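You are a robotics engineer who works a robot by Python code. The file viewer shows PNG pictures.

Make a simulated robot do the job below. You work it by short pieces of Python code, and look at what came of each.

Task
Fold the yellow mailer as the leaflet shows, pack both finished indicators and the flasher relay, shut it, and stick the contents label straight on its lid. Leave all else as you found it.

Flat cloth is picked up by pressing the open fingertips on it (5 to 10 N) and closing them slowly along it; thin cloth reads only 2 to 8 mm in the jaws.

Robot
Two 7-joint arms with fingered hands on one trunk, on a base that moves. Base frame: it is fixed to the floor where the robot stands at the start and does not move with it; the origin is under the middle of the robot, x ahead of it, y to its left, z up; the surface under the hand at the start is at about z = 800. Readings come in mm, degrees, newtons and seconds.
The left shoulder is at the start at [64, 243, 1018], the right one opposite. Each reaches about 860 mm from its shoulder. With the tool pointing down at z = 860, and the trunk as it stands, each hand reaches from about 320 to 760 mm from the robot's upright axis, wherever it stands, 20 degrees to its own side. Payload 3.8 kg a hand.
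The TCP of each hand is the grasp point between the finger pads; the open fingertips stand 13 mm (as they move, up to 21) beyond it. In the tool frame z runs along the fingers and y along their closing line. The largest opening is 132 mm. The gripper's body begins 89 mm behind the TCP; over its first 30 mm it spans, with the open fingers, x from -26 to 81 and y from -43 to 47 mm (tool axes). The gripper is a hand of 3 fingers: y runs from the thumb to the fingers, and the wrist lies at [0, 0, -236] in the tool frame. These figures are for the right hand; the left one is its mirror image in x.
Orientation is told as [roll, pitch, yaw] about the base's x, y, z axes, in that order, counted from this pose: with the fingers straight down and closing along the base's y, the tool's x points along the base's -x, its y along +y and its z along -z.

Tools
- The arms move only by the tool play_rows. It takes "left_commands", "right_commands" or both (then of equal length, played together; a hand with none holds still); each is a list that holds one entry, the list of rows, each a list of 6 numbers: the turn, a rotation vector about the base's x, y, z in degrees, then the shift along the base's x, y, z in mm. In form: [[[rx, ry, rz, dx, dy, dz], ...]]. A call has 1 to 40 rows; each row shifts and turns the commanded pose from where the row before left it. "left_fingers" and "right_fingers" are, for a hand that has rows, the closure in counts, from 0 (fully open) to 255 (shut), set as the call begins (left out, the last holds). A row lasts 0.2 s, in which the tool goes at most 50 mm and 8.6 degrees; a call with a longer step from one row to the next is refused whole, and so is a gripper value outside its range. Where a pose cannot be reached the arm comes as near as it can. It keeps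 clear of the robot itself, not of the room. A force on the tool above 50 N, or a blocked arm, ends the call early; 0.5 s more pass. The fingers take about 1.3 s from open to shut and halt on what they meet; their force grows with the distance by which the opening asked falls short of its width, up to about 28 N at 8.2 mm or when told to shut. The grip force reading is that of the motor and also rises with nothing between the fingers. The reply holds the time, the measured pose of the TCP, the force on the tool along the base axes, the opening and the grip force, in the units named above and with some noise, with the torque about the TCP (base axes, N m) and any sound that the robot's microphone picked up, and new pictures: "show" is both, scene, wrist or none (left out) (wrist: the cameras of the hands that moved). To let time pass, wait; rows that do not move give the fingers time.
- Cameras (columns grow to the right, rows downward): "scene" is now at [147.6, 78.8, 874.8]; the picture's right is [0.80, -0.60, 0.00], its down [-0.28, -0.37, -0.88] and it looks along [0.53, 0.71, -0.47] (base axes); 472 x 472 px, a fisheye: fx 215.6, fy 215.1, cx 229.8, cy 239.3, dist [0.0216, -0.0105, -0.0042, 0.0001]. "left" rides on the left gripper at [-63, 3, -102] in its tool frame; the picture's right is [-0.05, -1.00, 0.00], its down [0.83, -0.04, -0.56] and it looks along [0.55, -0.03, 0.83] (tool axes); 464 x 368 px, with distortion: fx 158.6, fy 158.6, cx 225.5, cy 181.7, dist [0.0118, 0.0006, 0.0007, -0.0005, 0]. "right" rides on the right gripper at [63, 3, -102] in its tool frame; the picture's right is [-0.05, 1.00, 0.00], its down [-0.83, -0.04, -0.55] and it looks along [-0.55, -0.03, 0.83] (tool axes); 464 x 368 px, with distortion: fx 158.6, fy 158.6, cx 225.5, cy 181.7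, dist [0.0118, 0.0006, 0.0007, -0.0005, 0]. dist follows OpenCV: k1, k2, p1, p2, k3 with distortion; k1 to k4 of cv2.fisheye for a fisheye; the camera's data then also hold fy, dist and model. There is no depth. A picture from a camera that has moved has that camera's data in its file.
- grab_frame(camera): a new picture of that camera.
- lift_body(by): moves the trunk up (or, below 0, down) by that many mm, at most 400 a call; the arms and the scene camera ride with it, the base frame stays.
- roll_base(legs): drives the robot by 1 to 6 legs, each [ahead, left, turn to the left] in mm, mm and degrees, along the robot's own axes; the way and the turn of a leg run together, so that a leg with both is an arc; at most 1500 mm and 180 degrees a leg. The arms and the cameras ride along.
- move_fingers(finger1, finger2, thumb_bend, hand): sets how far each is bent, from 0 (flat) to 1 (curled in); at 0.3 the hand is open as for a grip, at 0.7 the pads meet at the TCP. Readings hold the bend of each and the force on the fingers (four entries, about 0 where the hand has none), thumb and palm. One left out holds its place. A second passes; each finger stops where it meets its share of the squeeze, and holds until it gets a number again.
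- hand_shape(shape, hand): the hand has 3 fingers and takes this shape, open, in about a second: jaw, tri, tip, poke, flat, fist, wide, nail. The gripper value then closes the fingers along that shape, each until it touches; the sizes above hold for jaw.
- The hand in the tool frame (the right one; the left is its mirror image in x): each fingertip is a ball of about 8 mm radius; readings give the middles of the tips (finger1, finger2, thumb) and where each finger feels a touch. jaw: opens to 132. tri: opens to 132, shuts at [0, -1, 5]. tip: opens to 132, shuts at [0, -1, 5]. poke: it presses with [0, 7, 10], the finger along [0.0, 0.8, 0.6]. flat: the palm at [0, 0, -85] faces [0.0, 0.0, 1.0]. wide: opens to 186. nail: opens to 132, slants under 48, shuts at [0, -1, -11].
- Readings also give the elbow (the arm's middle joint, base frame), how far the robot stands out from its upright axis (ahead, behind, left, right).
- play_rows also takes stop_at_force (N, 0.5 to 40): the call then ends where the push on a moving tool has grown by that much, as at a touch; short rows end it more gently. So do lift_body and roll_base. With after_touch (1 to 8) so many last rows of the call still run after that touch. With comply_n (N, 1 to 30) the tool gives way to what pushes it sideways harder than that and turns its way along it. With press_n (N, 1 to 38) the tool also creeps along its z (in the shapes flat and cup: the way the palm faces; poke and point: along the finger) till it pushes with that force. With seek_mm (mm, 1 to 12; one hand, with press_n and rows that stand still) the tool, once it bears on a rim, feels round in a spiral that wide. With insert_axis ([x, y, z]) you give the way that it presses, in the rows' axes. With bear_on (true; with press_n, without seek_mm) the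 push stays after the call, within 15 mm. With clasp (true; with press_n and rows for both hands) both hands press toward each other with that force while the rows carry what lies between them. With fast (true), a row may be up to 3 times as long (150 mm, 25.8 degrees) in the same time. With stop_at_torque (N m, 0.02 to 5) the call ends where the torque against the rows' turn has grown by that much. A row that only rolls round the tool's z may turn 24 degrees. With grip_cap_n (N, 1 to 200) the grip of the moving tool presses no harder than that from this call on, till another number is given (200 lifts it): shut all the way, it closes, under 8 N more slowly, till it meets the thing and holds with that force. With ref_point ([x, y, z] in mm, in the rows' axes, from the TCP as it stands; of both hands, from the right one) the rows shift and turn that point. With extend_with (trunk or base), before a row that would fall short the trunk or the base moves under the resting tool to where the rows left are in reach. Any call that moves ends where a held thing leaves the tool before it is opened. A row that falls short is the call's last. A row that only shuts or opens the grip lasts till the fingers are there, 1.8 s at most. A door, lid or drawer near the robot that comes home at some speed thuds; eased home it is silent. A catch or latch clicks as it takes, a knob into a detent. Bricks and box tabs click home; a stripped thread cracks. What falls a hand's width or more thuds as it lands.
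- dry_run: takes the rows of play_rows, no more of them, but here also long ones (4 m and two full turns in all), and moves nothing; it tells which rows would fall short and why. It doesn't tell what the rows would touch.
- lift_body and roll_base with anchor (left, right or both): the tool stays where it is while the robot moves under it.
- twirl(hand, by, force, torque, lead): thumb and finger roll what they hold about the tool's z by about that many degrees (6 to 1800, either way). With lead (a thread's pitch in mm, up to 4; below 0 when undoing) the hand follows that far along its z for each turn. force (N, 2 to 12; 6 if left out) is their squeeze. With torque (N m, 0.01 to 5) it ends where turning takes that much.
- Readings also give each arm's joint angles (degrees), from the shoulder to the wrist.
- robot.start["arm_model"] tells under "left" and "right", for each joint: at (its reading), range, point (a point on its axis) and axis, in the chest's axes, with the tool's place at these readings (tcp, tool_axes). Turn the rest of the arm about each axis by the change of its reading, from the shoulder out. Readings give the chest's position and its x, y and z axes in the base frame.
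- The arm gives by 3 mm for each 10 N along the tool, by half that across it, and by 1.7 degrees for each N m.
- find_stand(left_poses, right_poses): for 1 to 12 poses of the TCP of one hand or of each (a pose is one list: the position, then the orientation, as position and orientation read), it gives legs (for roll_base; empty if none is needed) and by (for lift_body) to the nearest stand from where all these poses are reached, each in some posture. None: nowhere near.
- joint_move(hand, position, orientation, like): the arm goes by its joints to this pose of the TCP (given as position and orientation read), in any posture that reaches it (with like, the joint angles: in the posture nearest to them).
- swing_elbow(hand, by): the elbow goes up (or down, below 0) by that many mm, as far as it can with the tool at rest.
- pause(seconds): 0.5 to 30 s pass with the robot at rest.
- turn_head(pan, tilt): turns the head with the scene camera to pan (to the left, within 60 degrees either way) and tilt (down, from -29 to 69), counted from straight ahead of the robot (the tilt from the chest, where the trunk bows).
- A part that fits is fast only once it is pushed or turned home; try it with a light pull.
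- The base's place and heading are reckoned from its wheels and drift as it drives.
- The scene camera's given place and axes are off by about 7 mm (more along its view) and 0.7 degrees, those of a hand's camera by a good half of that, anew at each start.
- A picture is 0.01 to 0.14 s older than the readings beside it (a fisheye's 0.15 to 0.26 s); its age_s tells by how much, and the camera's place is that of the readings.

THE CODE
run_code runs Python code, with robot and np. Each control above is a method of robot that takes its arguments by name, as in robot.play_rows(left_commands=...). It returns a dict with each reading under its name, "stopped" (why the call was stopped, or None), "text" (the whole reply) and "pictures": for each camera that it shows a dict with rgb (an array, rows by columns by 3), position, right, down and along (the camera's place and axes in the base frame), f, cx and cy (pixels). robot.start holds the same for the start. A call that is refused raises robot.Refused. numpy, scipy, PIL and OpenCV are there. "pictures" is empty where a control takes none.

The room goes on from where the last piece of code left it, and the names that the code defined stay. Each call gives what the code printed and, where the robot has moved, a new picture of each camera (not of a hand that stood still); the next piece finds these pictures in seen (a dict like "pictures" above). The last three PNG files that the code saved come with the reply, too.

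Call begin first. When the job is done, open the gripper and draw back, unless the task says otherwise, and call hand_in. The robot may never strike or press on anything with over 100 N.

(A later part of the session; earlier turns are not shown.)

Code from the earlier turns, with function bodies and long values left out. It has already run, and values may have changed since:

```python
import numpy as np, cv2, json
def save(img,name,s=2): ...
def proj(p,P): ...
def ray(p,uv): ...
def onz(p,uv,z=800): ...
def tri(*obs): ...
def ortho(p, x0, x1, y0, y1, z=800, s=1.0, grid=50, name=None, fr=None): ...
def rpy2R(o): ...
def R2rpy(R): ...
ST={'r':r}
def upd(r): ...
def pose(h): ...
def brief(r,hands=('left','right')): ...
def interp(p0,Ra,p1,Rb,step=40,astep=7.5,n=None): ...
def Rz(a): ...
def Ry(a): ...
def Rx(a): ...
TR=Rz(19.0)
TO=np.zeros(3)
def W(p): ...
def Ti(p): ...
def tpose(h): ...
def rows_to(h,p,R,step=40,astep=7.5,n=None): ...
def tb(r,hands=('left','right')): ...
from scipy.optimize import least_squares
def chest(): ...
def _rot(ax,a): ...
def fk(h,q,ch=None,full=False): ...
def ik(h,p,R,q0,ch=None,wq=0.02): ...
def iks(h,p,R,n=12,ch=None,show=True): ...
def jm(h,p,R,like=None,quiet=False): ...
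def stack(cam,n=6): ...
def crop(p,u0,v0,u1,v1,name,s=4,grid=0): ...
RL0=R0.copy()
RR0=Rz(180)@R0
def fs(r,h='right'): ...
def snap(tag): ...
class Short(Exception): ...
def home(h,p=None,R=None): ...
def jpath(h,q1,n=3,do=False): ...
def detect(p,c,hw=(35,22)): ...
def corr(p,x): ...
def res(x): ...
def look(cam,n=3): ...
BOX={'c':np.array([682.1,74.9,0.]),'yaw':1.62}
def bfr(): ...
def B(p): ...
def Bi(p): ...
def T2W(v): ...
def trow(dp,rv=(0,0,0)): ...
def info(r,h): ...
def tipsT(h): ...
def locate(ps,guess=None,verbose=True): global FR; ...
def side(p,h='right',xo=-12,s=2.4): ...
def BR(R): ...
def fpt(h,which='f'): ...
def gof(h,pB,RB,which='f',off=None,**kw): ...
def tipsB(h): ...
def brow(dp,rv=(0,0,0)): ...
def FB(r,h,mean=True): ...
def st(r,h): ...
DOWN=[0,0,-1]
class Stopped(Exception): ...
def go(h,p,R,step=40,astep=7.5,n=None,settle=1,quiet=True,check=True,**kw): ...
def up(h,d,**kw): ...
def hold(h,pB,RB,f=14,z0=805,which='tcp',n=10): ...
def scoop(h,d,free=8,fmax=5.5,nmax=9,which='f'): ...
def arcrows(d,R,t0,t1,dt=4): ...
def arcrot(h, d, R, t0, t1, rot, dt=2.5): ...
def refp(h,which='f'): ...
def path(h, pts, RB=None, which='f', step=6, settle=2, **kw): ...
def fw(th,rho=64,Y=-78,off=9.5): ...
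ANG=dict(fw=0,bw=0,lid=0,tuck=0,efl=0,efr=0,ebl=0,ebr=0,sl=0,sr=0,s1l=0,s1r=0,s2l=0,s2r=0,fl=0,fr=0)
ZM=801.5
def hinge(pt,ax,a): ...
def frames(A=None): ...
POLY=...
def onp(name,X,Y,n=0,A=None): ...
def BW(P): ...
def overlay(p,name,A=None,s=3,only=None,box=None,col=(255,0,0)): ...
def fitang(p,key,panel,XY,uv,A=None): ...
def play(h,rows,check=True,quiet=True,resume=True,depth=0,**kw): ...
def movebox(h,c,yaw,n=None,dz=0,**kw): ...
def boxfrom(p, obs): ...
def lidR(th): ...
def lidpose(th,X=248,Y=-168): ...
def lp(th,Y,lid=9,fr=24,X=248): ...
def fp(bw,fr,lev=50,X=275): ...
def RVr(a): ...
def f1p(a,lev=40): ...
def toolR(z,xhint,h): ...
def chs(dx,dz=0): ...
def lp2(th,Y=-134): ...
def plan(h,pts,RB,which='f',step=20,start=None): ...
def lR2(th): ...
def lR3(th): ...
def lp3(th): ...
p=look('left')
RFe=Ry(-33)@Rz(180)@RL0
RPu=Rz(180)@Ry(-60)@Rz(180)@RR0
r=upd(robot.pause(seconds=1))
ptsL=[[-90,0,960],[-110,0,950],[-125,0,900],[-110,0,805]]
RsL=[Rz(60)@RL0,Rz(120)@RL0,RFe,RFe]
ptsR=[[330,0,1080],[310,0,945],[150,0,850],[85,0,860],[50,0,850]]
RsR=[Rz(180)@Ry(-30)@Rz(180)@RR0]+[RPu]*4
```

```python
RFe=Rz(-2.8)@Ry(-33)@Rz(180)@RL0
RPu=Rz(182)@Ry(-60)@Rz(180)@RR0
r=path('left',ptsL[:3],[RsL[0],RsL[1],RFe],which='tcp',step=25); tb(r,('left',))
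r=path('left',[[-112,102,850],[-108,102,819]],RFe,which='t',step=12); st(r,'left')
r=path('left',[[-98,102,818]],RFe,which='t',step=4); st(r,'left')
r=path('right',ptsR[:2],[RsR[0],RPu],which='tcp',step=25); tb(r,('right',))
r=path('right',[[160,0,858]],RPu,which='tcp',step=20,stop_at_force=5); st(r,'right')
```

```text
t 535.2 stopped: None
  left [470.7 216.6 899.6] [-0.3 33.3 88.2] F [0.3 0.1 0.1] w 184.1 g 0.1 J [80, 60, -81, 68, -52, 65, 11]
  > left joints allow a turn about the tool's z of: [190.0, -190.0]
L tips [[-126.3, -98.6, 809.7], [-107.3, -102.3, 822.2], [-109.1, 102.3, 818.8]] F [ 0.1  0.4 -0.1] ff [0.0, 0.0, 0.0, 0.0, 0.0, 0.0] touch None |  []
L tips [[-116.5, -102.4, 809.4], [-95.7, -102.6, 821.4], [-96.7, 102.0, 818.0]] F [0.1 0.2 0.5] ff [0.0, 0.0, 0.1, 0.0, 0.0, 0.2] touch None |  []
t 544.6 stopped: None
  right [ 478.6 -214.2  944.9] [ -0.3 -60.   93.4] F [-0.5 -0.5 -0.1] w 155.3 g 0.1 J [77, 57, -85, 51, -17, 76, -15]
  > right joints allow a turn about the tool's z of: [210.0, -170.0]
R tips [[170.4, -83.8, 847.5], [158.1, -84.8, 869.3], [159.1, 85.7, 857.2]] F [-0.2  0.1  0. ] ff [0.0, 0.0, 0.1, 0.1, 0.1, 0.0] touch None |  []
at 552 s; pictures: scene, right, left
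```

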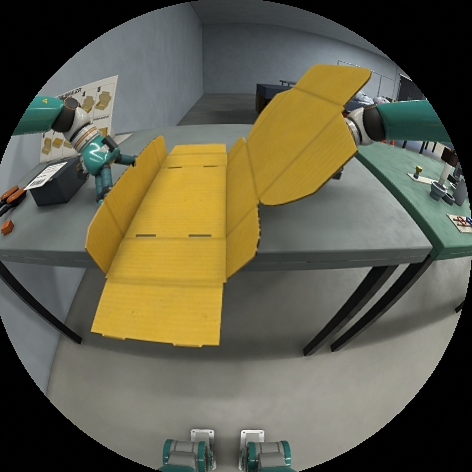

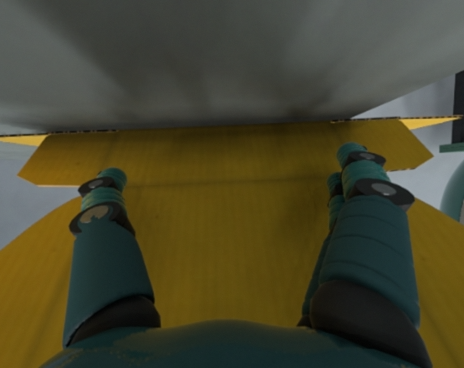

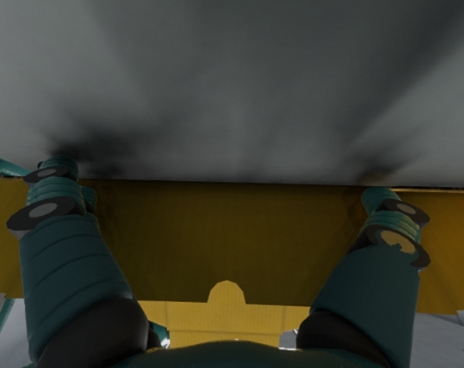

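```python
def bwp(th,lev=68): return onp('bw',84.5+lev,-85,-9.5,{'bw':th})
r=path('right',[bwp(50,66)],RPu,which='f2',step=6); st(r,'right')
for a,b in ((52,72),(72,92)):
    r=path('right',[bwp(t) for t in np.linspace(a,b,5)],RPu,which='f2',step=5,settle=3); print(b,end=' '); st(r,'right'); st(r,'left')
overlay(look('scene'),'a.png',A={'bw':92},s=2)
```

```text
R tips [[145.8, -83.9, 823.7], [133.5, -85.1, 845.5], [134.5, 85.5, 834.8]] F [-0.  -0.2  0. ] ff [0.0, 0.0, 0.0, 0.0, 0.1, 0.0] touch None |  []
72 R tips [[127.5, -83.2, 841.0], [118.9, -90.2, 863.8], [116.1, 86.2, 852.1]] F [ 0.9  0.1 -0.7] ff [0.0, 0.6, 0.1, 0.0, 0.0, 0.0] touch [None, [-16.8, 91.1, -0.5], None] |  []
L tips [[-116.6, -102.2, 809.1], [-95.9, -104.4, 822.3], [-97.1, 102.3, 817.8]] F [-1.   0.2 -0.3] ff [0.0, 0.3, 0.0, 0.0, 0.2, 0.0] touch None |  []
92 R tips [[102.2, -78.7, 849.6], [88.4, -77.2, 869.8], [90.4, 90.7, 859.2]] F [ 2.6 -1.3  0. ] ff [0.0, 2.5, 0.0, 0.1, 0.0, 0.0] touch [None, [-15.1, 83.7, 6.8], None] |  []
L tips [[-118.5, -102.9, 809.4], [-97.2, -101.4, 820.8], [-99.2, 101.5, 817.7]] F [-2.9  1.  -0.1] ff [0.1, 1.7, 0.0, 0.1, 1.0, 0.0] touch [None, [16.8, 99.9, -8.4], [7.4, -102.4, -12.3]] |  []
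at 560 s; pictures: scene, right, a.png
```

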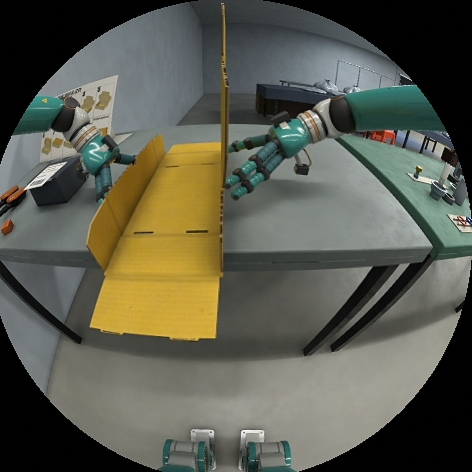

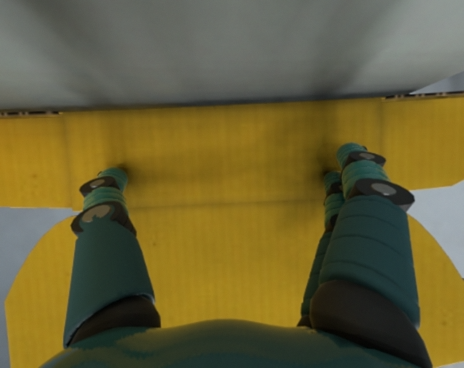

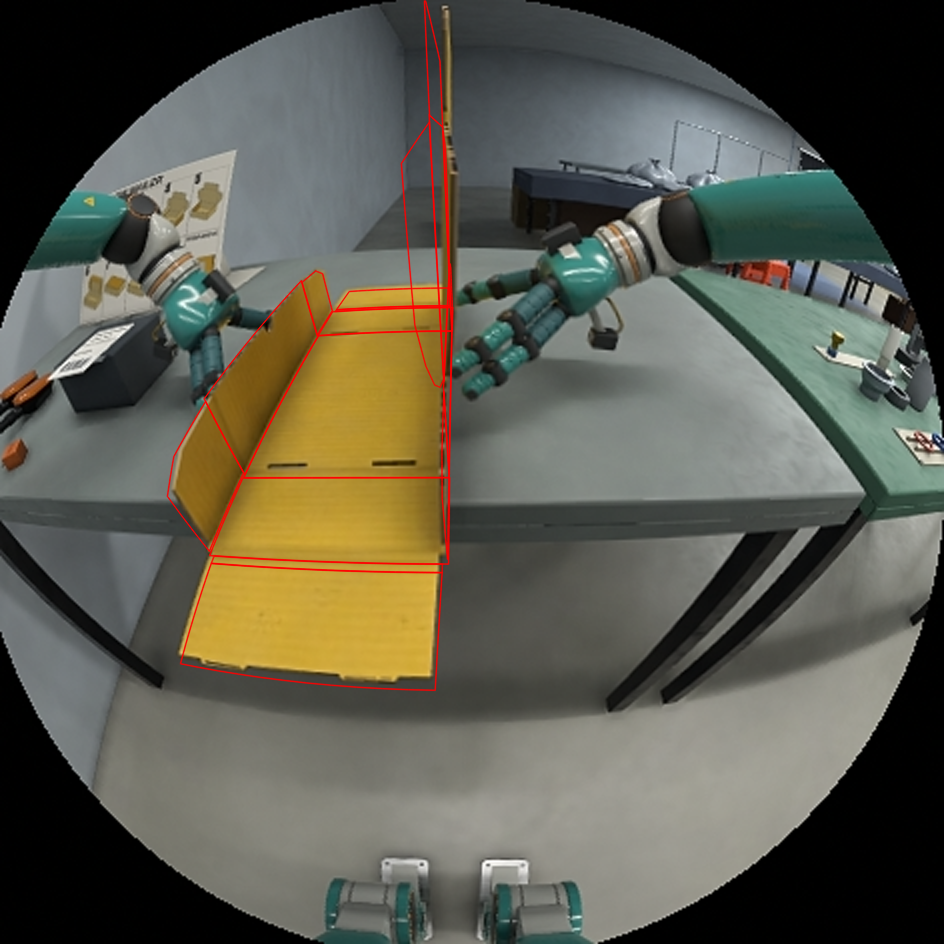

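```python
BOX['c']=B([-4,3,0])
def bwp(th,lev=65): return onp('bw',84.5+lev,-82,-9.0,{'bw':th})
for a,b in ((92,108),(108,125)):
    r=path('right',[bwp(t) for t in np.linspace(a,b,5)],RPu,which='f2',step=5,settle=3); print(b,end=' '); st(r,'right'); st(r,'left')
overlay(look('scene'),'a.png',A={'bw':125},s=2)
r=path('right',[bwp(t) for t in np.linspace(125,72,9)]+[[150,-82,875]],RPu,which='f2',step=6,settle=3); st(r,'right')
overlay(look('scene'),'b.png',A={'bw':87,'fr':0},s=2)
```

```text
108 R tips [[86.0, -82.2, 844.6], [71.8, -80.2, 864.8], [75.2, 87.9, 855.9]] F [ 3.5 -0.6  0.1] ff [0.0, 2.2, 0.1, 0.0, 1.2, 0.0] touch [None, [-13.5, 81.6, 7.3], [-2.3, -85.8, 5.9]] |  []
L tips [[-114.8, -106.0, 809.5], [-94.4, -106.1, 821.4], [-94.9, 98.4, 817.8]] F [-3.6  0.5  0.2] ff [0.0, 1.7, 0.0, 0.1, 1.8, 0.0] touch [None, [17.6, 101.2, -8.5], [5.2, -104.3, -11.0]] |  []
125 R tips [[70.7, -84.4, 838.9], [56.0, -81.9, 858.1], [61.7, 85.7, 850.6]] F [ 4.2 -0.2  0.3] ff [0.0, 1.7, 0.0, 0.1, 2.2, 0.1] touch [None, [-11.9, 80.5, 8.9], [-0.5, -86.8, 6.1]] |  []
L tips [[-114.9, -105.7, 809.0], [-94.6, -105.7, 822.1], [-95.5, 98.7, 817.7]] F [-3.7  0.   1.2] ff [0.1, 1.6, 0.0, 0.0, 2.3, 0.0] touch [None, [16.7, 101.3, -8.9], [6.0, -106.4, -11.0]] |  []
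  (thing left tool in row 11 of 27 )
  (thing left tool in row 3 of 18 )
R tips [[166.3, -85.0, 857.6], [151.9, -81.0, 876.9], [155.3, 85.9, 868.6]] F [ 0.2  0.2 -0.2] ff [0.1, 0.1, 0.1, 0.0, 0.0, 0.0] touch None |  []
at 570 s; pictures: scene, right, a.png, b.png
```

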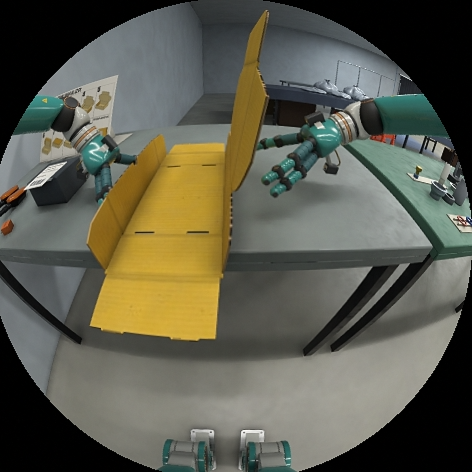

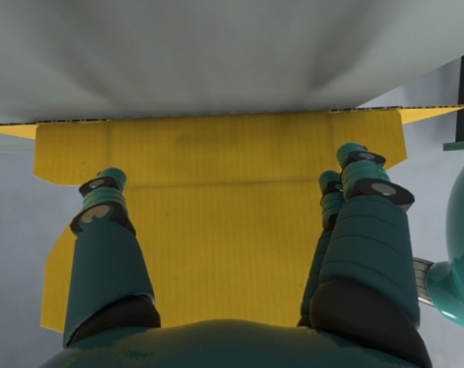

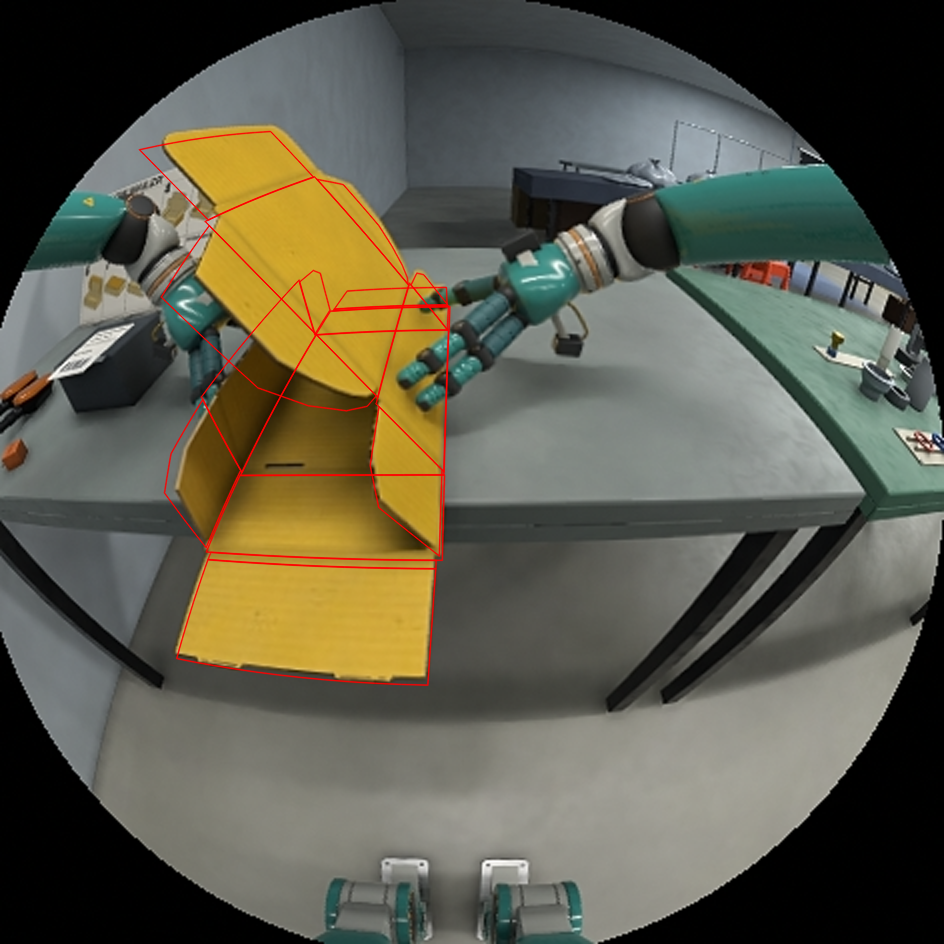

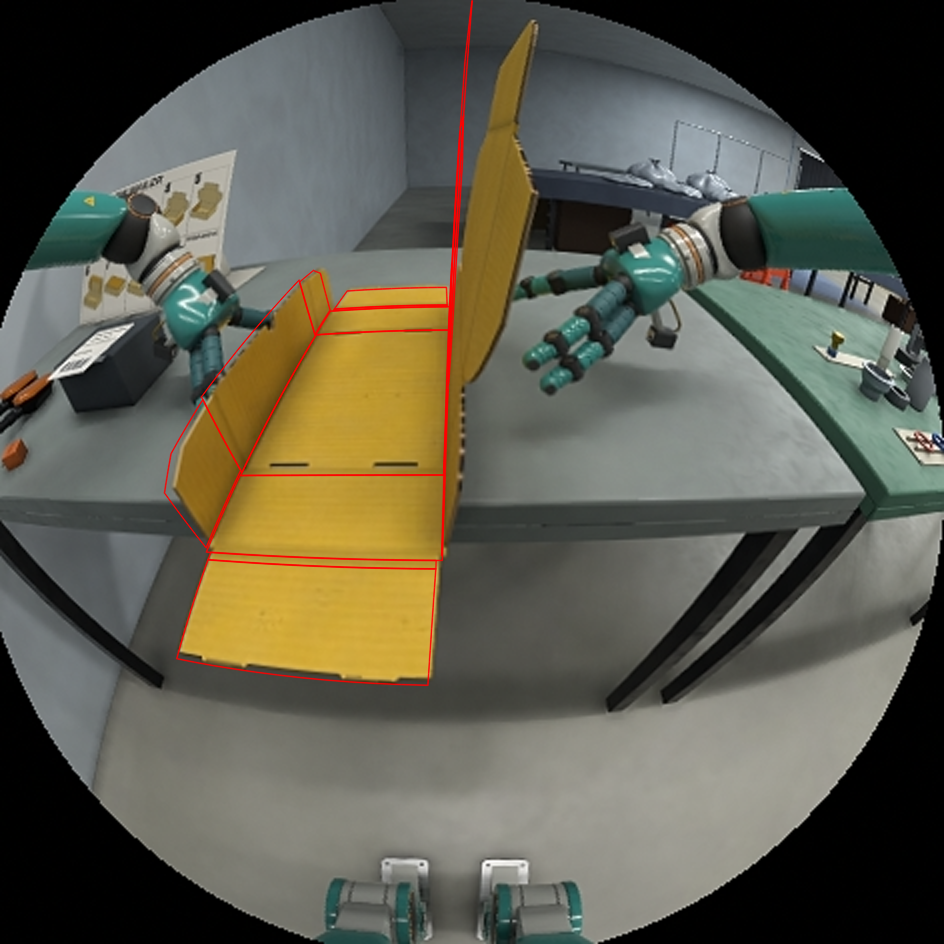

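```python
def lidang(p):
    # angle of the lid from the near top corner of the lid panel, by silhouette search
    best=[]
    return None
tl=tipsB('left'); print(tl)
RFe2=Rz(-2.8)@Ry(-39)@Rz(180)@RL0
r=path('left',[tl[2]+[0,0,1]],RFe2,which='t',step=4); st(r,'left')
r=path('right',[bwp(75)],RPu,which='f2',step=8)
for a,b in ((75,125),(125,137)):
    r=path('right',[bwp(t) for t in np.linspace(a,b,8)],RPu,which='f2',step=5,settle=3); print(b,end=' '); st(r,'right'); st(r,'left')
r=upd(robot.pause(seconds=2))
overlay(look('scene'),'a.png',A={'bw':137},s=2)
r=path('right',[bwp(t) for t in np.linspace(137,75,12)]+[[150,-82,875]],RPu,which='f2',step=4,settle=3); st(r,'right')
overlay(look('scene'),'b.png',A=[{'bw':87,'fr':0}],s=2)
r=upd(robot.pause(seconds=15))
overlay(look('scene'),'c.png',A=[{'bw':87,'fr':0}],s=2)
```

```text
[[-114.5 -105.4  809.3]
 [ -93.8 -104.4  821.5]
 [ -94.6   99.   817.6]]
L tips [[-112.7, -105.3, 807.5], [-93.4, -104.3, 821.9], [-93.8, 99.1, 818.3]] F [-0.   0.4  0. ] ff [0.1, 0.0, 0.0, 0.1, 0.0, 0.0] touch None |  []
125 R tips [[71.3, -84.3, 839.9], [57.0, -80.4, 859.2], [62.6, 86.2, 853.0]] F [ 3.3 -0.3  0.5] ff [0.0, 1.0, 0.0, 0.0, 1.8, 0.0] touch [None, [-10.6, 79.8, 10.3], [0.4, -86.4, 5.5]] |  []
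L tips [[-113.1, -103.0, 807.4], [-93.3, -103.0, 823.0], [-95.7, 98.8, 818.7]] F [-3.1  0.3  0.1] ff [0.0, 1.4, 0.0, 0.0, 1.5, 0.0] touch [None, [17.5, 102.6, -9.1], [6.7, -104.9, -10.0]] |  []
137 R tips [[58.9, -86.1, 835.5], [43.6, -82.0, 854.9], [48.3, 85.7, 847.1]] F [ 4.6 -0.3  1.9] ff [2.0, 0.0, 0.1, 0.0, 2.7, 0.1] touch [[13.0, 85.6, 6.5], None, [1.8, -87.0, 5.6]] |  []
L tips [[-115.1, -104.5, 809.4], [-95.2, -104.4, 825.0], [-98.7, 99.8, 819.8]] F [-4.  -0.2 -0.1] ff [0.0, 1.3, 0.1, 0.0, 2.7, 0.1] touch [None, [17.1, 102.2, -8.1], [5.3, -107.2, -11.4]] |  []
  (thing left tool in row 6 of 37 )
R tips [[164.4, -86.9, 855.3], [149.7, -83.8, 874.9], [152.3, 82.6, 866.3]] F [0.  0.3 0. ] ff [0.0, 0.0, 0.1, 0.0, 0.0, 0.0] touch None |  []
at 604 s; pictures: scene, left, a.png, b.png, c.png
```

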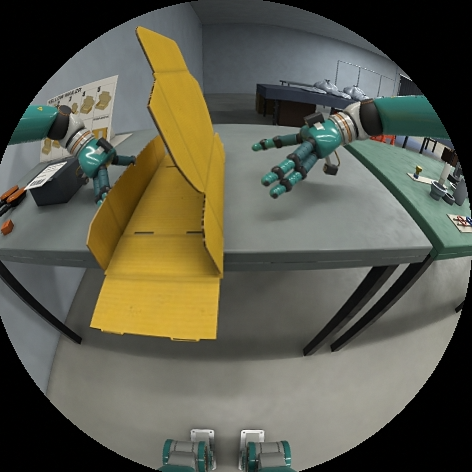

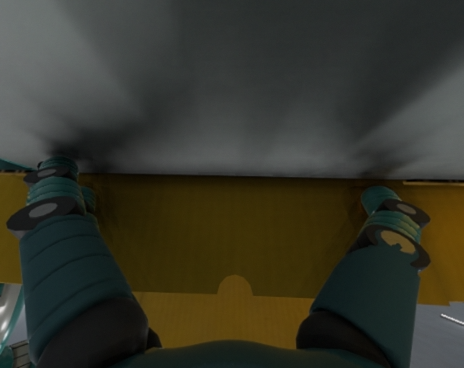

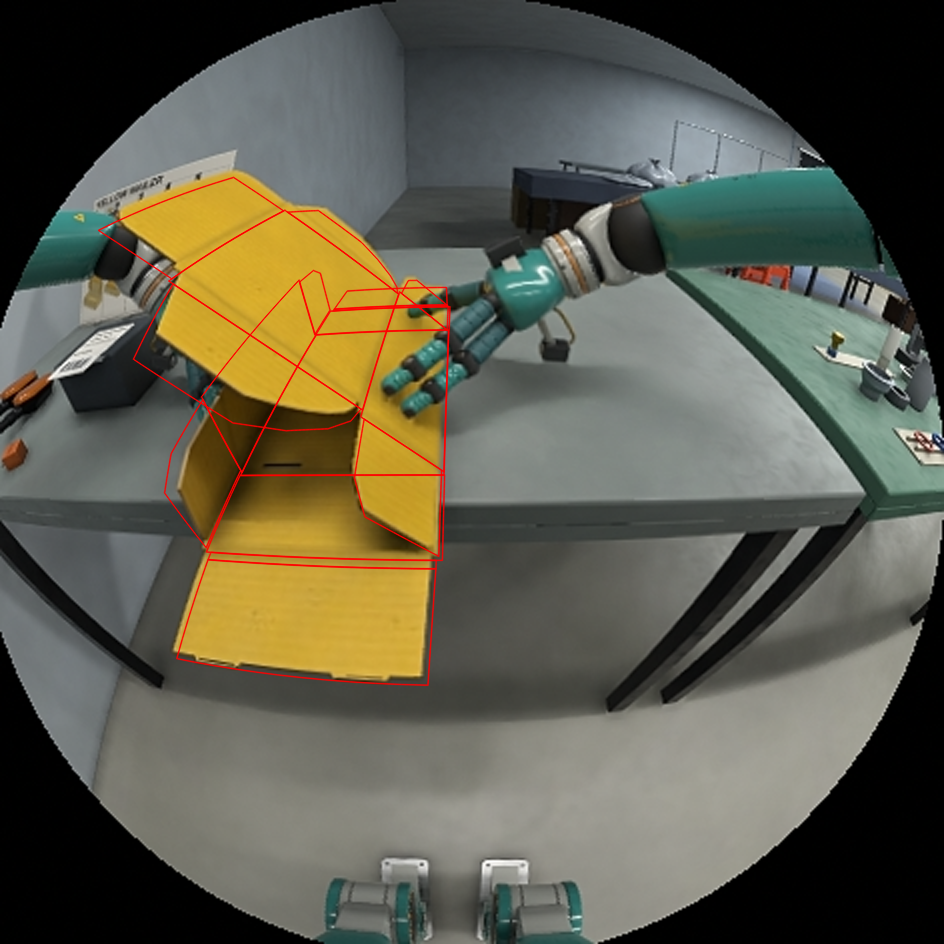

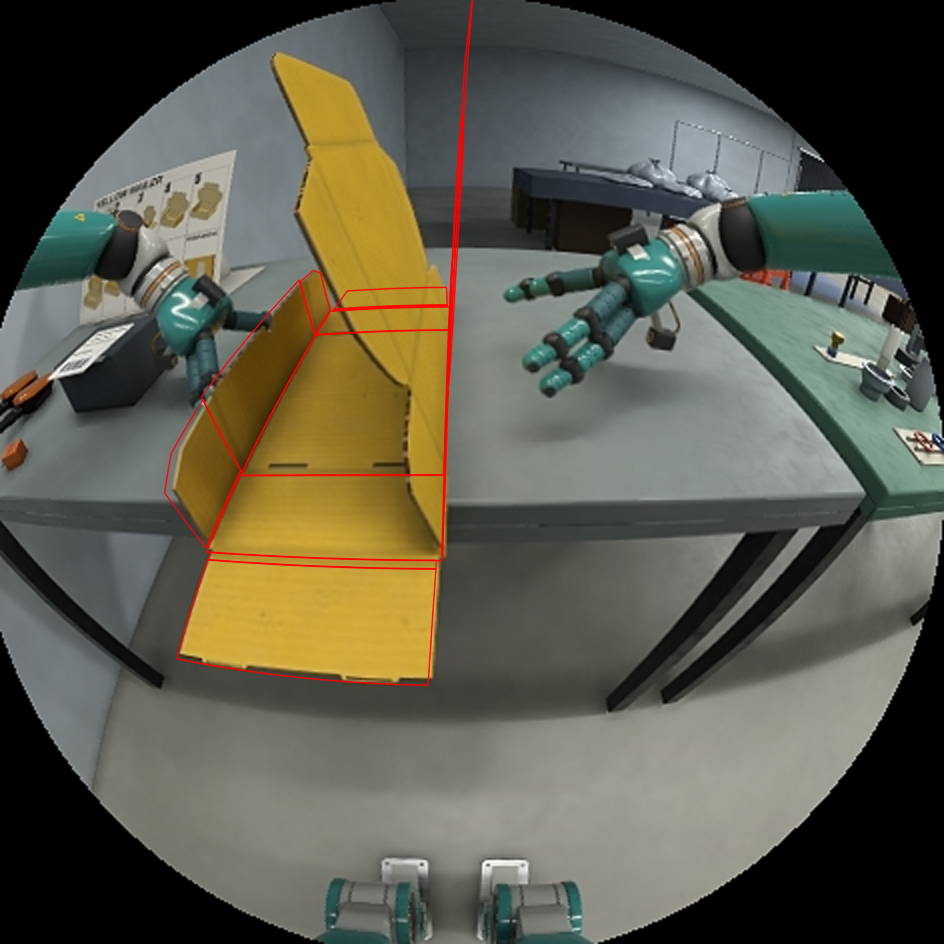

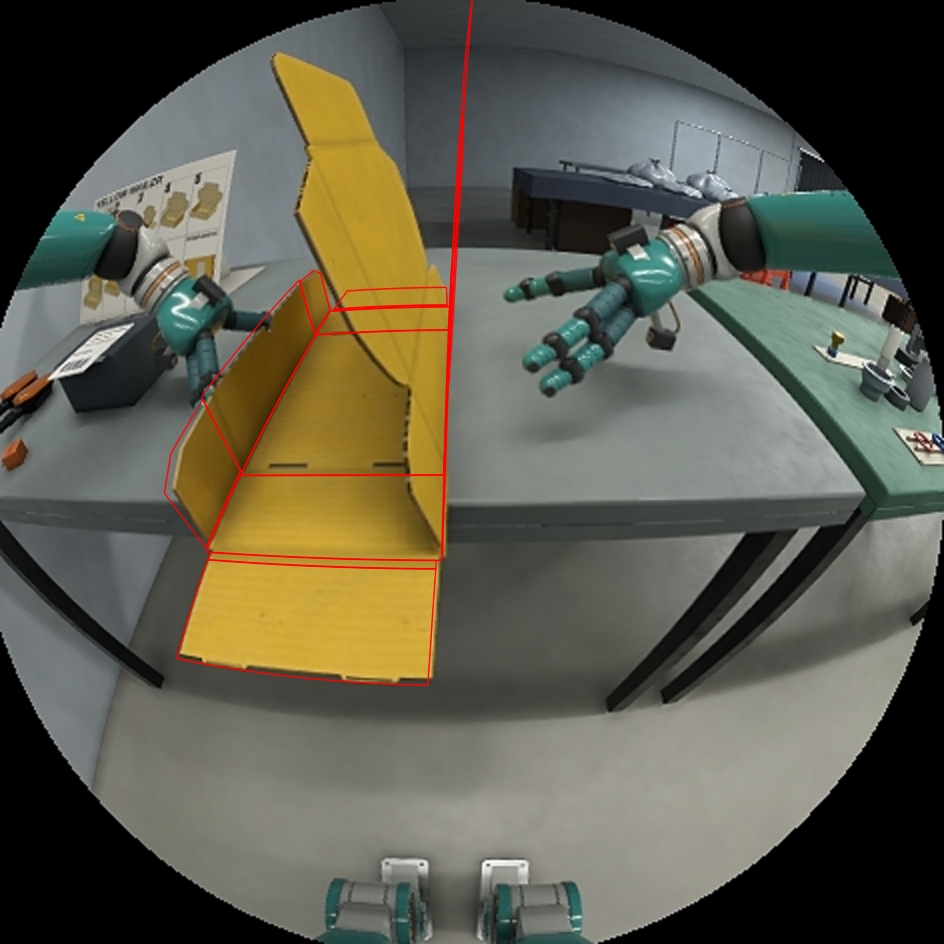

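```python
def lin(th,Y=-95): return onp('lid',245,Y,9.5,{'bw':th,'lid':0})
r=path('right',[[200,-82,890]],RPu,which='f2',step=15)
RLp=Rz(-5)@Ry(-60)@Rz(180)@RL0
r=path('left',[[-125,99,830],[-130,99,915]],RFe2,which='t',step=15)
r=path('left',[[-60,-100,950],lin(112,-100)],RLp,which='f2',step=15); st(r,'left')
r=path('left',[lin(t,-100) for t in np.linspace(112,84,8)],RLp,which='f2',step=4,settle=3); st(r,'left')
overlay(look('scene'),'a.png',A=[{'bw':84,'fr':0}],s=2)
r=path('left',[lin(t,-100) for t in np.linspace(84,108,8)],RLp,which='f2',step=4,settle=3); st(r,'left')
overlay(look('scene'),'b.png',A=[{'bw':87,'fr':0}],s=2)
```

```text
L tips [[2.4, -100.2, 925.0], [15.2, -99.6, 946.2], [25.2, 102.4, 936.6]] F [ 0.1 -0.   0.3] ff [0.1, 0.0, 0.0, 0.0, 0.1, 0.0] touch None |  []
L tips [[78.0, -98.8, 941.1], [90.7, -98.0, 962.3], [99.3, 104.1, 952.5]] F [-0.1 -0.3  0.1] ff [0.0, 0.1, 0.0, 0.1, 0.2, 0.0] touch None |  []
L tips [[14.2, -101.7, 931.2], [27.0, -101.1, 952.4], [37.1, 100.9, 944.4]] F [-0.1 -0.2 -0.3] ff [0.0, 0.0, 0.0, 0.0, 0.0, 0.0] touch None |  []
at 621 s; pictures: scene, right, left, a.png, b.png
```

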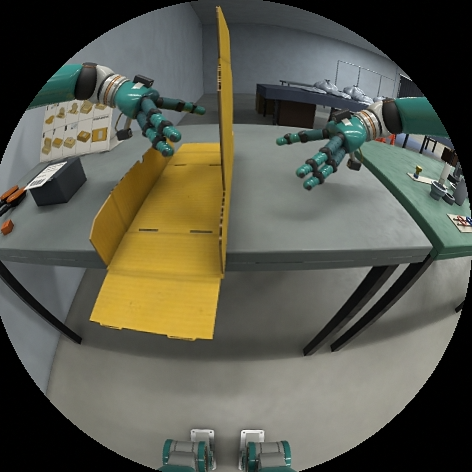

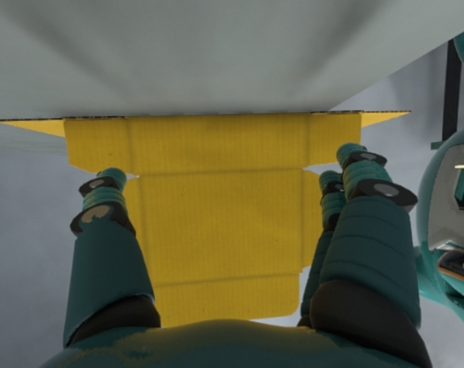

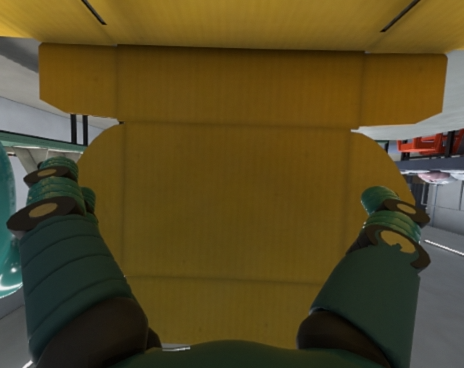

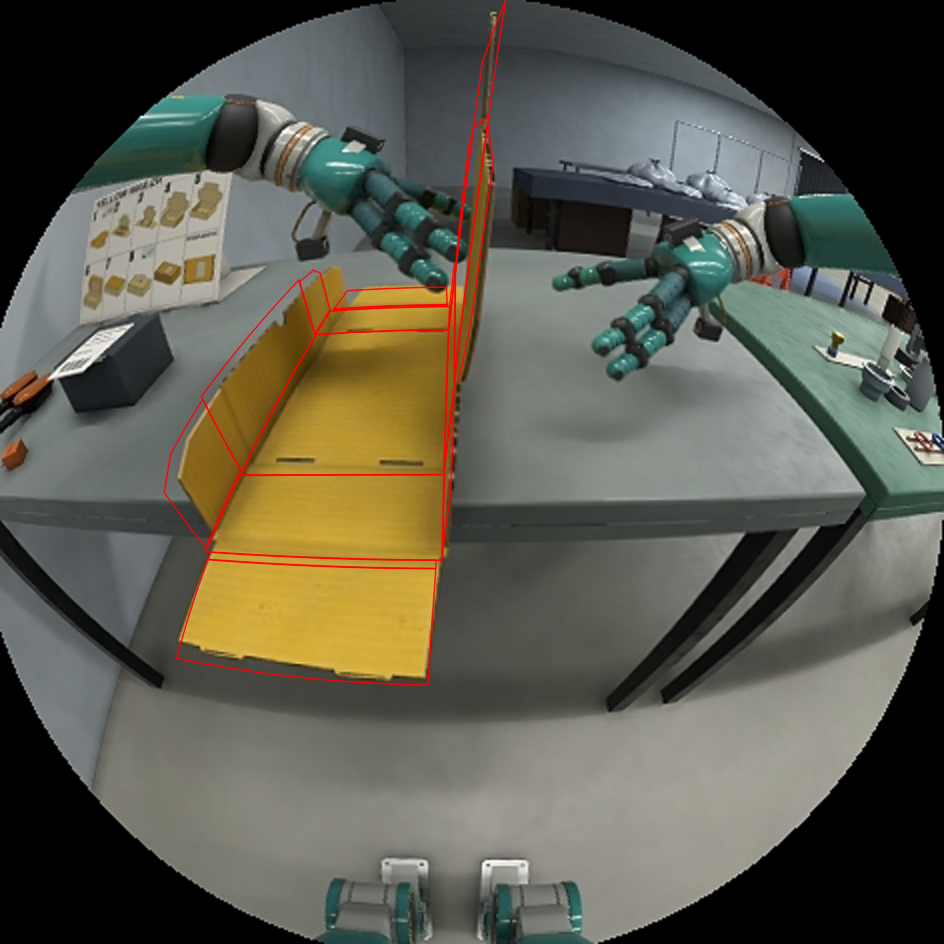

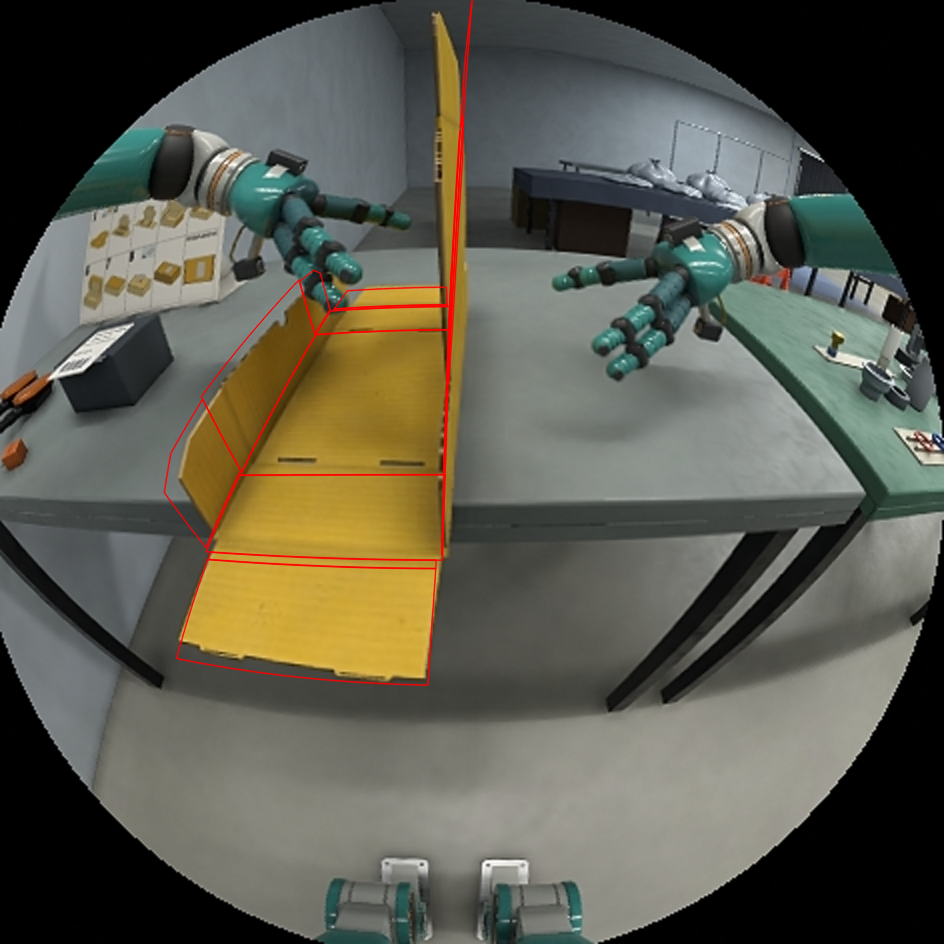

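```python
from scipy import ndimage as ndi
for s,k in ((1,'l'),(-1,'r')):
    POLY['f'+k]=[(164,117*s),(168,133*s),(181,151*s),(205,171*s),(235,187*s),(300,187*s),(321,117*s)]
POLY['lid']=[(162.5,-117),(327,-117),(327,117),(162.5,117)]
POLY['tuck']=[(327,-113),(388,-113),(397,-109),(401,-100),(401,100),(397,109),(388,113),(327,113)]
def ymask(p):
    im=cv2.GaussianBlur(p['rgb'],(3,3),0.6).astype(float); R,G,Bc=im[...,0],im[...,1],im[...,2]
    sat=(G-Bc)/(G+8); y=(sat>0.27)&(R>G*1.05)&(R<G*1.75)&(R>25)
    teal=(G>R*1.35+4)&(Bc>R*1.15)&(Bc>G*0.72)
    teal=ndi.binary_opening(teal,iterations=1)
    return y,ndi.binary_dilation(teal,iterations=5)
def samples():
    out=[]
    for k,pl in POLY.items():
        pl=np.array(pl+pl[:1],float)
        for a,b in zip(pl[:-1],pl[1:]):
            n=max(1,int(np.linalg.norm(b-a)/7))
            for t in (np.arange(n)+.5)/n: out.append((k,np.r_[a+(b-a)*t,ZM,1]))
    return out
def fit(ps,keys,pose_=True,iters=5,verbose=True,prior=0.02):
    S=samples(); names=list(POLY); idx=np.array([names.index(s[0]) for s in S]); SP=np.array([s[1] for s in S])
    D=[]
    for p in ps:
        y,t=ymask(p); y=ndi.binary_closing(y,iterations=1); sd=np.where(y,-(ndi.distance_transform_edt(y)-.5),ndi.distance_transform_edt(~y)-.5)
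        D.append((ndi.gaussian_filter(sd,0.7),t))
    x0=np.array([BOX['c'][0],BOX['c'][1],BOX['yaw']]+[ANG[k] for k in keys],float); x=x0.copy()
    def pts(x,SP=SP,idx=idx):
        F=frames(dict(zip(keys,x[3:]))); M=np.array([F[n] for n in names]); P=np.einsum('nij,nj->ni',M[idx],SP)[:,:3]
        return (P@Rz(x[2]).T+[x[0],x[1],0])@TR.T+TO
    for it in range(iters):
        P=pts(x); sel=[]
        for p,(sd,t) in zip(ps,D):
            uv=proj(p,P); H,Wd=sd.shape; m=np.zeros((H*2,Wd*2),np.uint8)
            for j in range(len(names)):
                q=uv[idx==j]; q=q[np.abs(q).max(1)<3000]
                if len(q)>2: cv2.fillPoly(m,[np.round((q*2+.5)*8).astype(np.int32)],1,cv2.LINE_8,3)
            m=cv2.morphologyEx(m,cv2.MORPH_CLOSE,np.ones((7,7))); din=ndi.distance_transform_edt(m)
            ok=(uv[:,0]>4)&(uv[:,0]<Wd-5)&(uv[:,1]>4)&(uv[:,1]<H-5)
            if p['model']=='fisheye': ok&=np.hypot(uv[:,0]-Wd/2,uv[:,1]-H/2)<228
            ui=np.clip(np.round(uv).astype(int),0,[Wd-1,H-1]); u2=np.clip(np.round(uv*2).astype(int),0,[2*Wd-1,2*H-1])
            ok&=(din[u2[:,1],u2[:,0]]<2.6)&~t[ui[:,1],ui[:,0]]
            ok&=np.abs(sd[ui[:,1],ui[:,0]])<(25 if it<2 else 6)
            sel.append(ok)
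        def f(x):
            P=pts(x); o=[]
            for p,(sd,t),ok in zip(ps,D,sel):
                uv=proj(p,P[ok]); th=1.3*p['f']/np.linalg.norm(P[ok]-p['position'],axis=1)
                o.append(ndi.map_coordinates(sd,[uv[:,1],uv[:,0]],order=1,mode='nearest')+0.7*th)
            w=np.r_[[0.02 if pose_ else 50]*3,[prior]*len(keys)]
            return np.r_[np.concatenate(o),w*(x-x0)]
        s=least_squares(f,x,loss='soft_l1' if it<2 else 'cauchy',f_scale=1.0,diff_step=None,x_scale=1.0,jac='3-point'); x=s.x
    BOX['c']=np.array([x[0],x[1],0]); BOX['yaw']=x[2]
    for k,v in zip(keys,x[3:]): ANG[k]=float(v)
    if verbose: print('fit',np.round(x[:3],1),{k:round(ANG[k],1) for k in keys},'n',len(s.fun),'med',round(np.median(np.abs(s.fun)),2))
ANG.update(bw=91,fw=86,fr=3)
ps=[look('scene'),look('left'),look('right')]
fit(ps,['fw','bw','lid','fr','fl','tuck'])
overlay(ps[0],'a.png',s=2); overlay(ps[1],'b.png',s=2); overlay(ps[2],'c.png',s=2)
```

```text
fit [485.1  83.2 -91.9] {'fw': 88.4, 'bw': 92.7, 'lid': -1.1, 'fr': -5.3, 'fl': -2.0, 'tuck': -0.6} n 735 med 0.69
at 621 s; pictures: a.png, b.png, c.png
```

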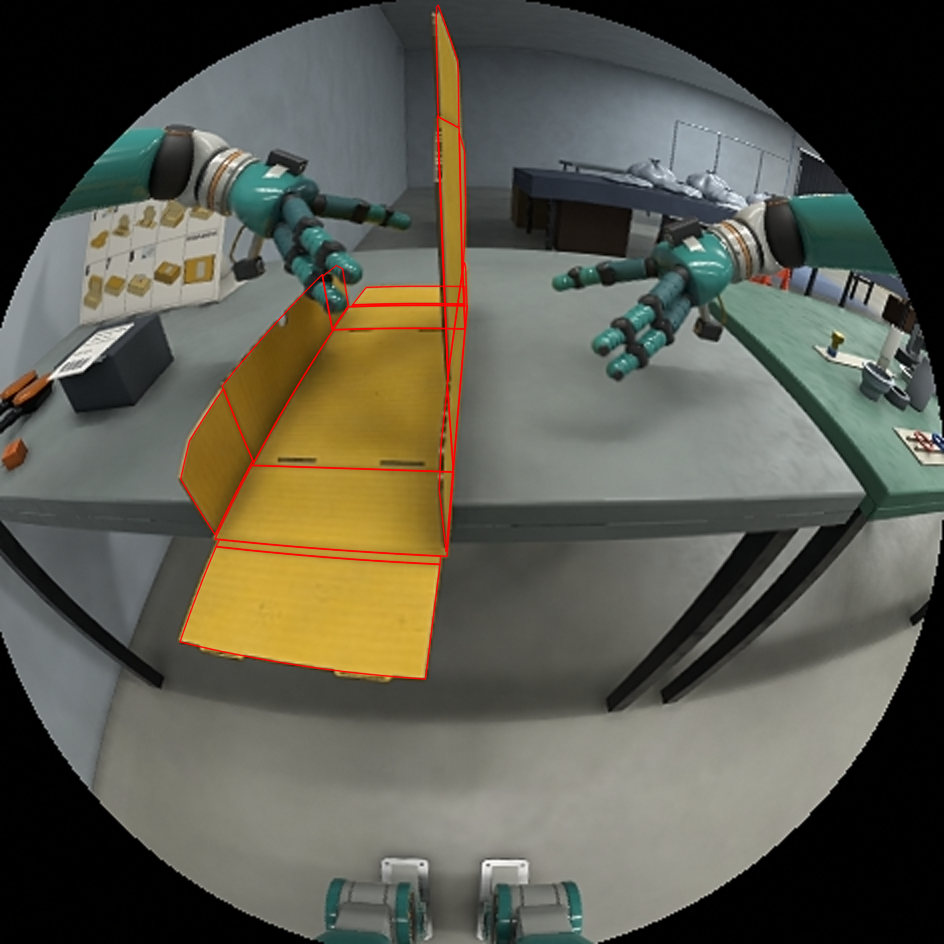

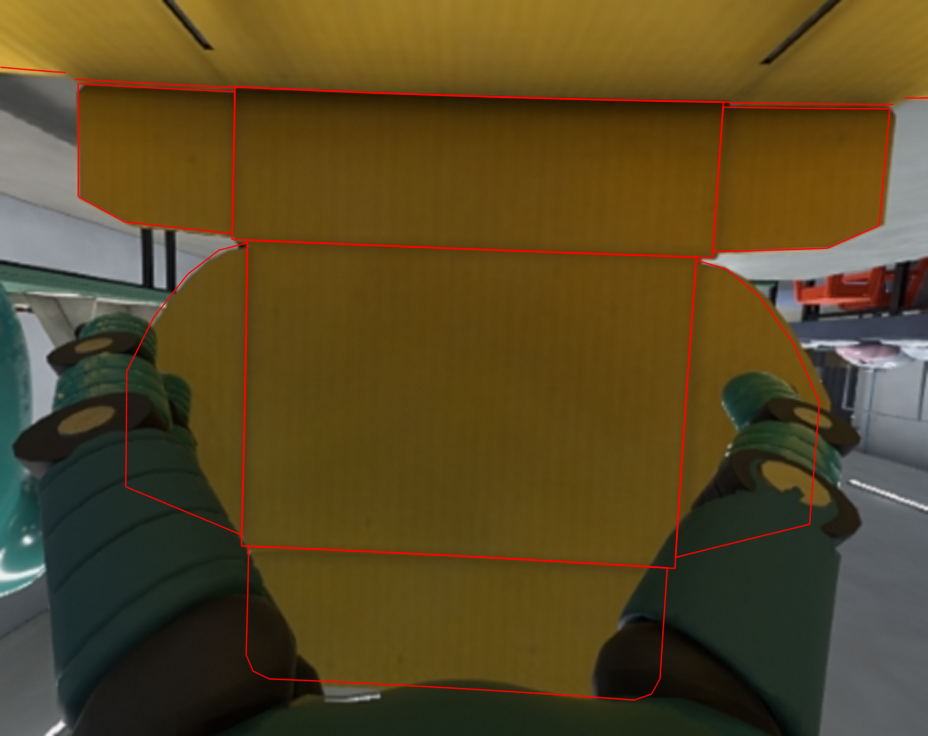

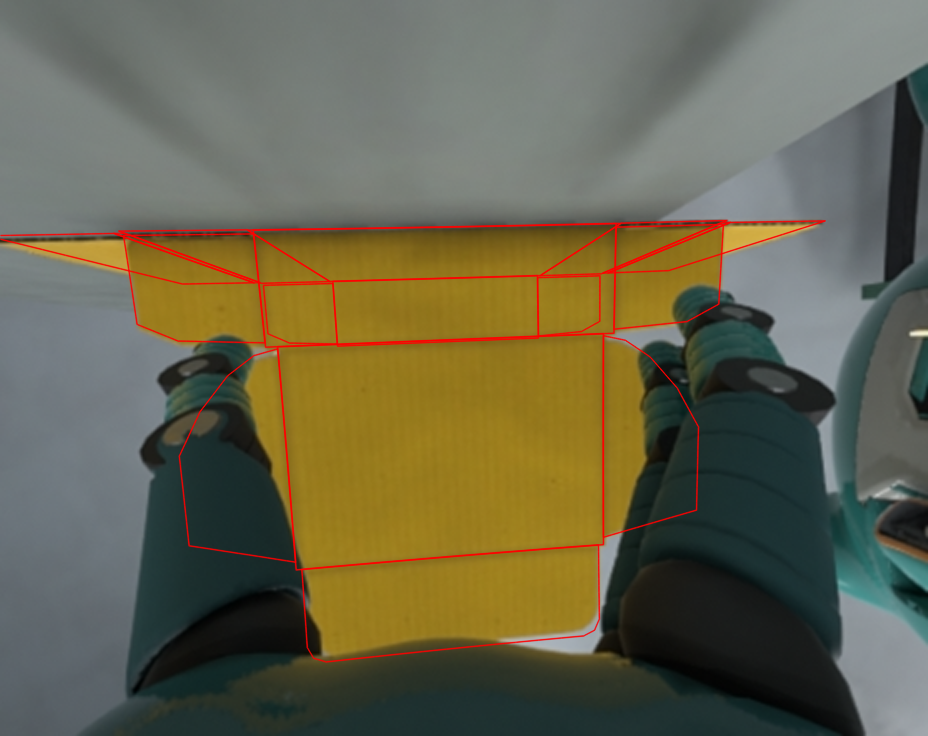

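```python
def lin(th,Y=-100): return onp('lid',310,Y,9.5,{'bw':th,'lid':-2})
RLp=Rz(-1.7)@Ry(-65)@Rz(180)@RL0
r=path('left',[lin(100)],RLp,which='f2',step=15); st(r,'left')
r=path('left',[lin(t) for t in np.linspace(100,80,6)],RLp,which='f2',step=4,settle=3); st(r,'left')
r=path('left',[lin(t) for t in np.linspace(80,100,6)],RLp,which='f2',step=4,settle=3)
r=path('left',[[0,-100,960]],RLp,which='f2',step=15,settle=3)
ANG['bw']=87
ps=[look('scene'),look('left'),look('right')]
fit(ps,['fw','bw','lid','fr','fl','tuck'])
overlay(ps[0],'a.png',s=2)
```

```text
L tips [[30.5, -103.3, 1000.0], [41.5, -101.8, 1022.1], [40.3, 100.4, 1011.6]] F [ 0.1 -0.2  0.3] ff [0.0, 0.0, 0.1, 0.0, 0.0, 0.0] touch None |  []
L tips [[110.0, -99.7, 1002.9], [120.8, -98.1, 1025.2], [118.0, 104.1, 1014.9]] F [-0.2 -0.1  0. ] ff [0.0, 0.1, 0.0, 0.0, 0.2, 0.0] touch None |  []
fit [484.7  78.3 -91.7] {'fw': 88.4, 'bw': 91.3, 'lid': -0.1, 'fr': -3.4, 'fl': -0.9, 'tuck': 1.6} n 804 med 0.75
at 634 s; pictures: scene, left, a.png
```

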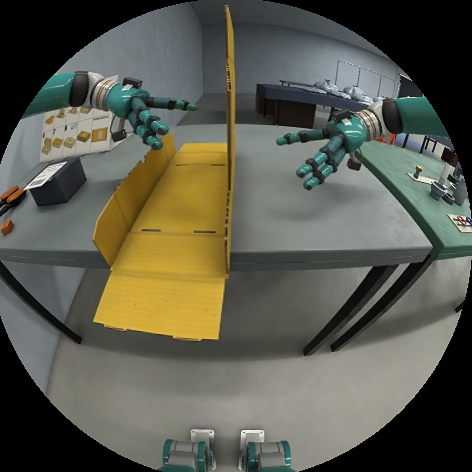

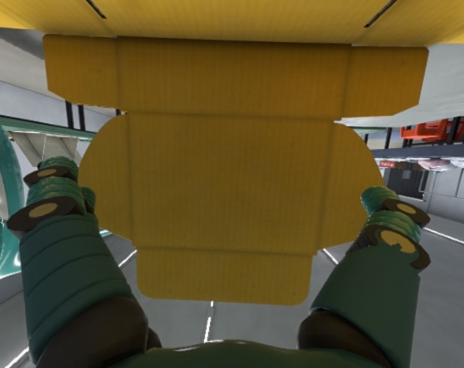

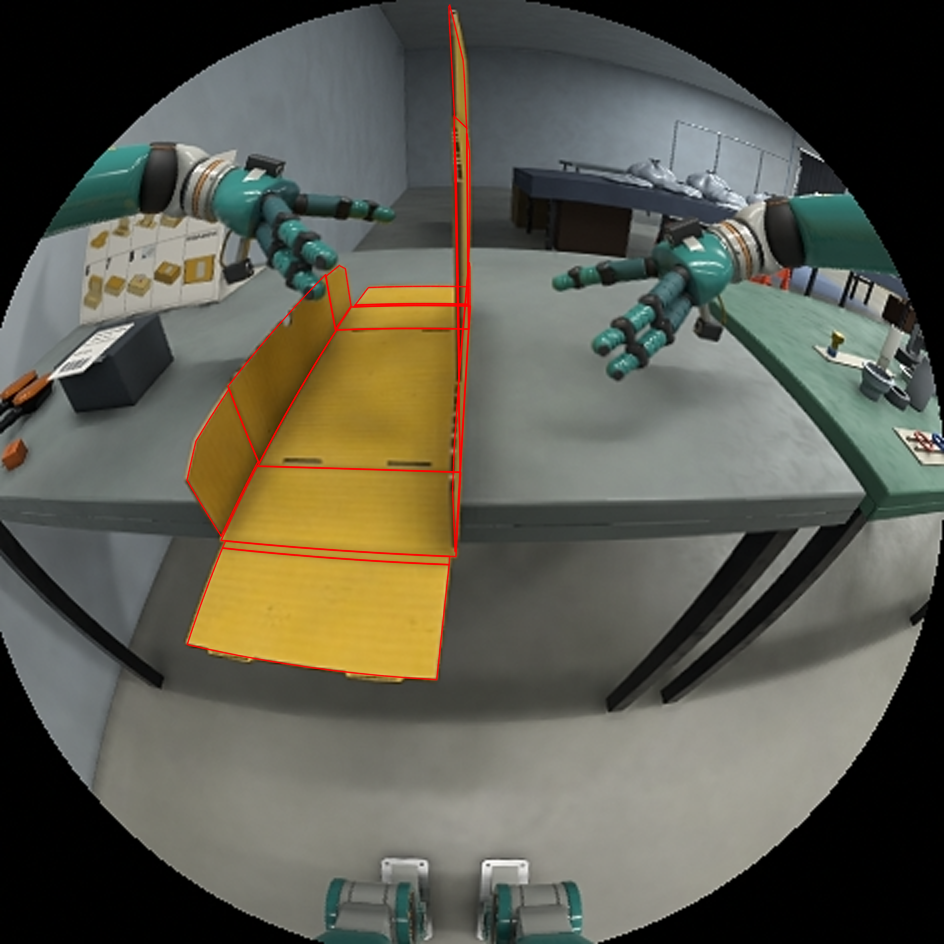

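```python
RRf=Rz(182.5)@Ry(-44)@Rz(180)@RR0
r=path('right',[[125,-85,850],[101,-85,827]],RRf,which='f2',step=10); st(r,'right')
r=path('left',[lin(100)],RLp,which='f2',step=15)
r=path('left',[lin(t) for t in np.linspace(100,75,7)],RLp,which='f2',step=4,settle=3); st(r,'left'); st(r,'right')
r=path('left',[lin(t) for t in np.linspace(75,98,6)],RLp,which='f2',step=4,settle=3)
r=path('left',[[0,-100,960]],RLp,which='f2',step=15,settle=3)
r=path('right',[[200,-85,890]],RPu,which='f2',step=15,settle=3)
ANG['bw']=86
ps=[look('scene'),look('left'),look('right')]
fit(ps,['fw','bw','lid','fr','fl','tuck'])
overlay(ps[0],'a.png',s=2)
```

```text
R tips [[120.8, -88.1, 810.0], [101.3, -85.5, 824.9], [105.0, 81.1, 821.5]] F [ 0.3 -0.1 -0.2] ff [0.0, 0.0, 0.0, 0.0, 0.0, 0.0] touch None |  []
L tips [[128.9, -100.0, 997.5], [139.7, -98.6, 1019.7], [137.3, 103.7, 1010.5]] F [-0.3  0.2 -0.1] ff [0.0, 0.2, 0.1, 0.1, 0.0, 0.1] touch None |  []
R tips [[121.0, -88.0, 810.0], [101.5, -85.5, 824.9], [104.8, 81.1, 821.5]] F [ 0.5  0.2 -0.5] ff [0.0, 0.4, 0.0, 0.1, 0.0, 0.1] touch [None, [-18.7, 79.9, 7.0], None] |  []
fit [483.9  75.5 -91.3] {'fw': 88.3, 'bw': 91.3, 'lid': -0.4, 'fr': -3.8, 'fl': 0.5, 'tuck': -0.7} n 844 med 0.48
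at 655 s; pictures: scene, right, a.png
```

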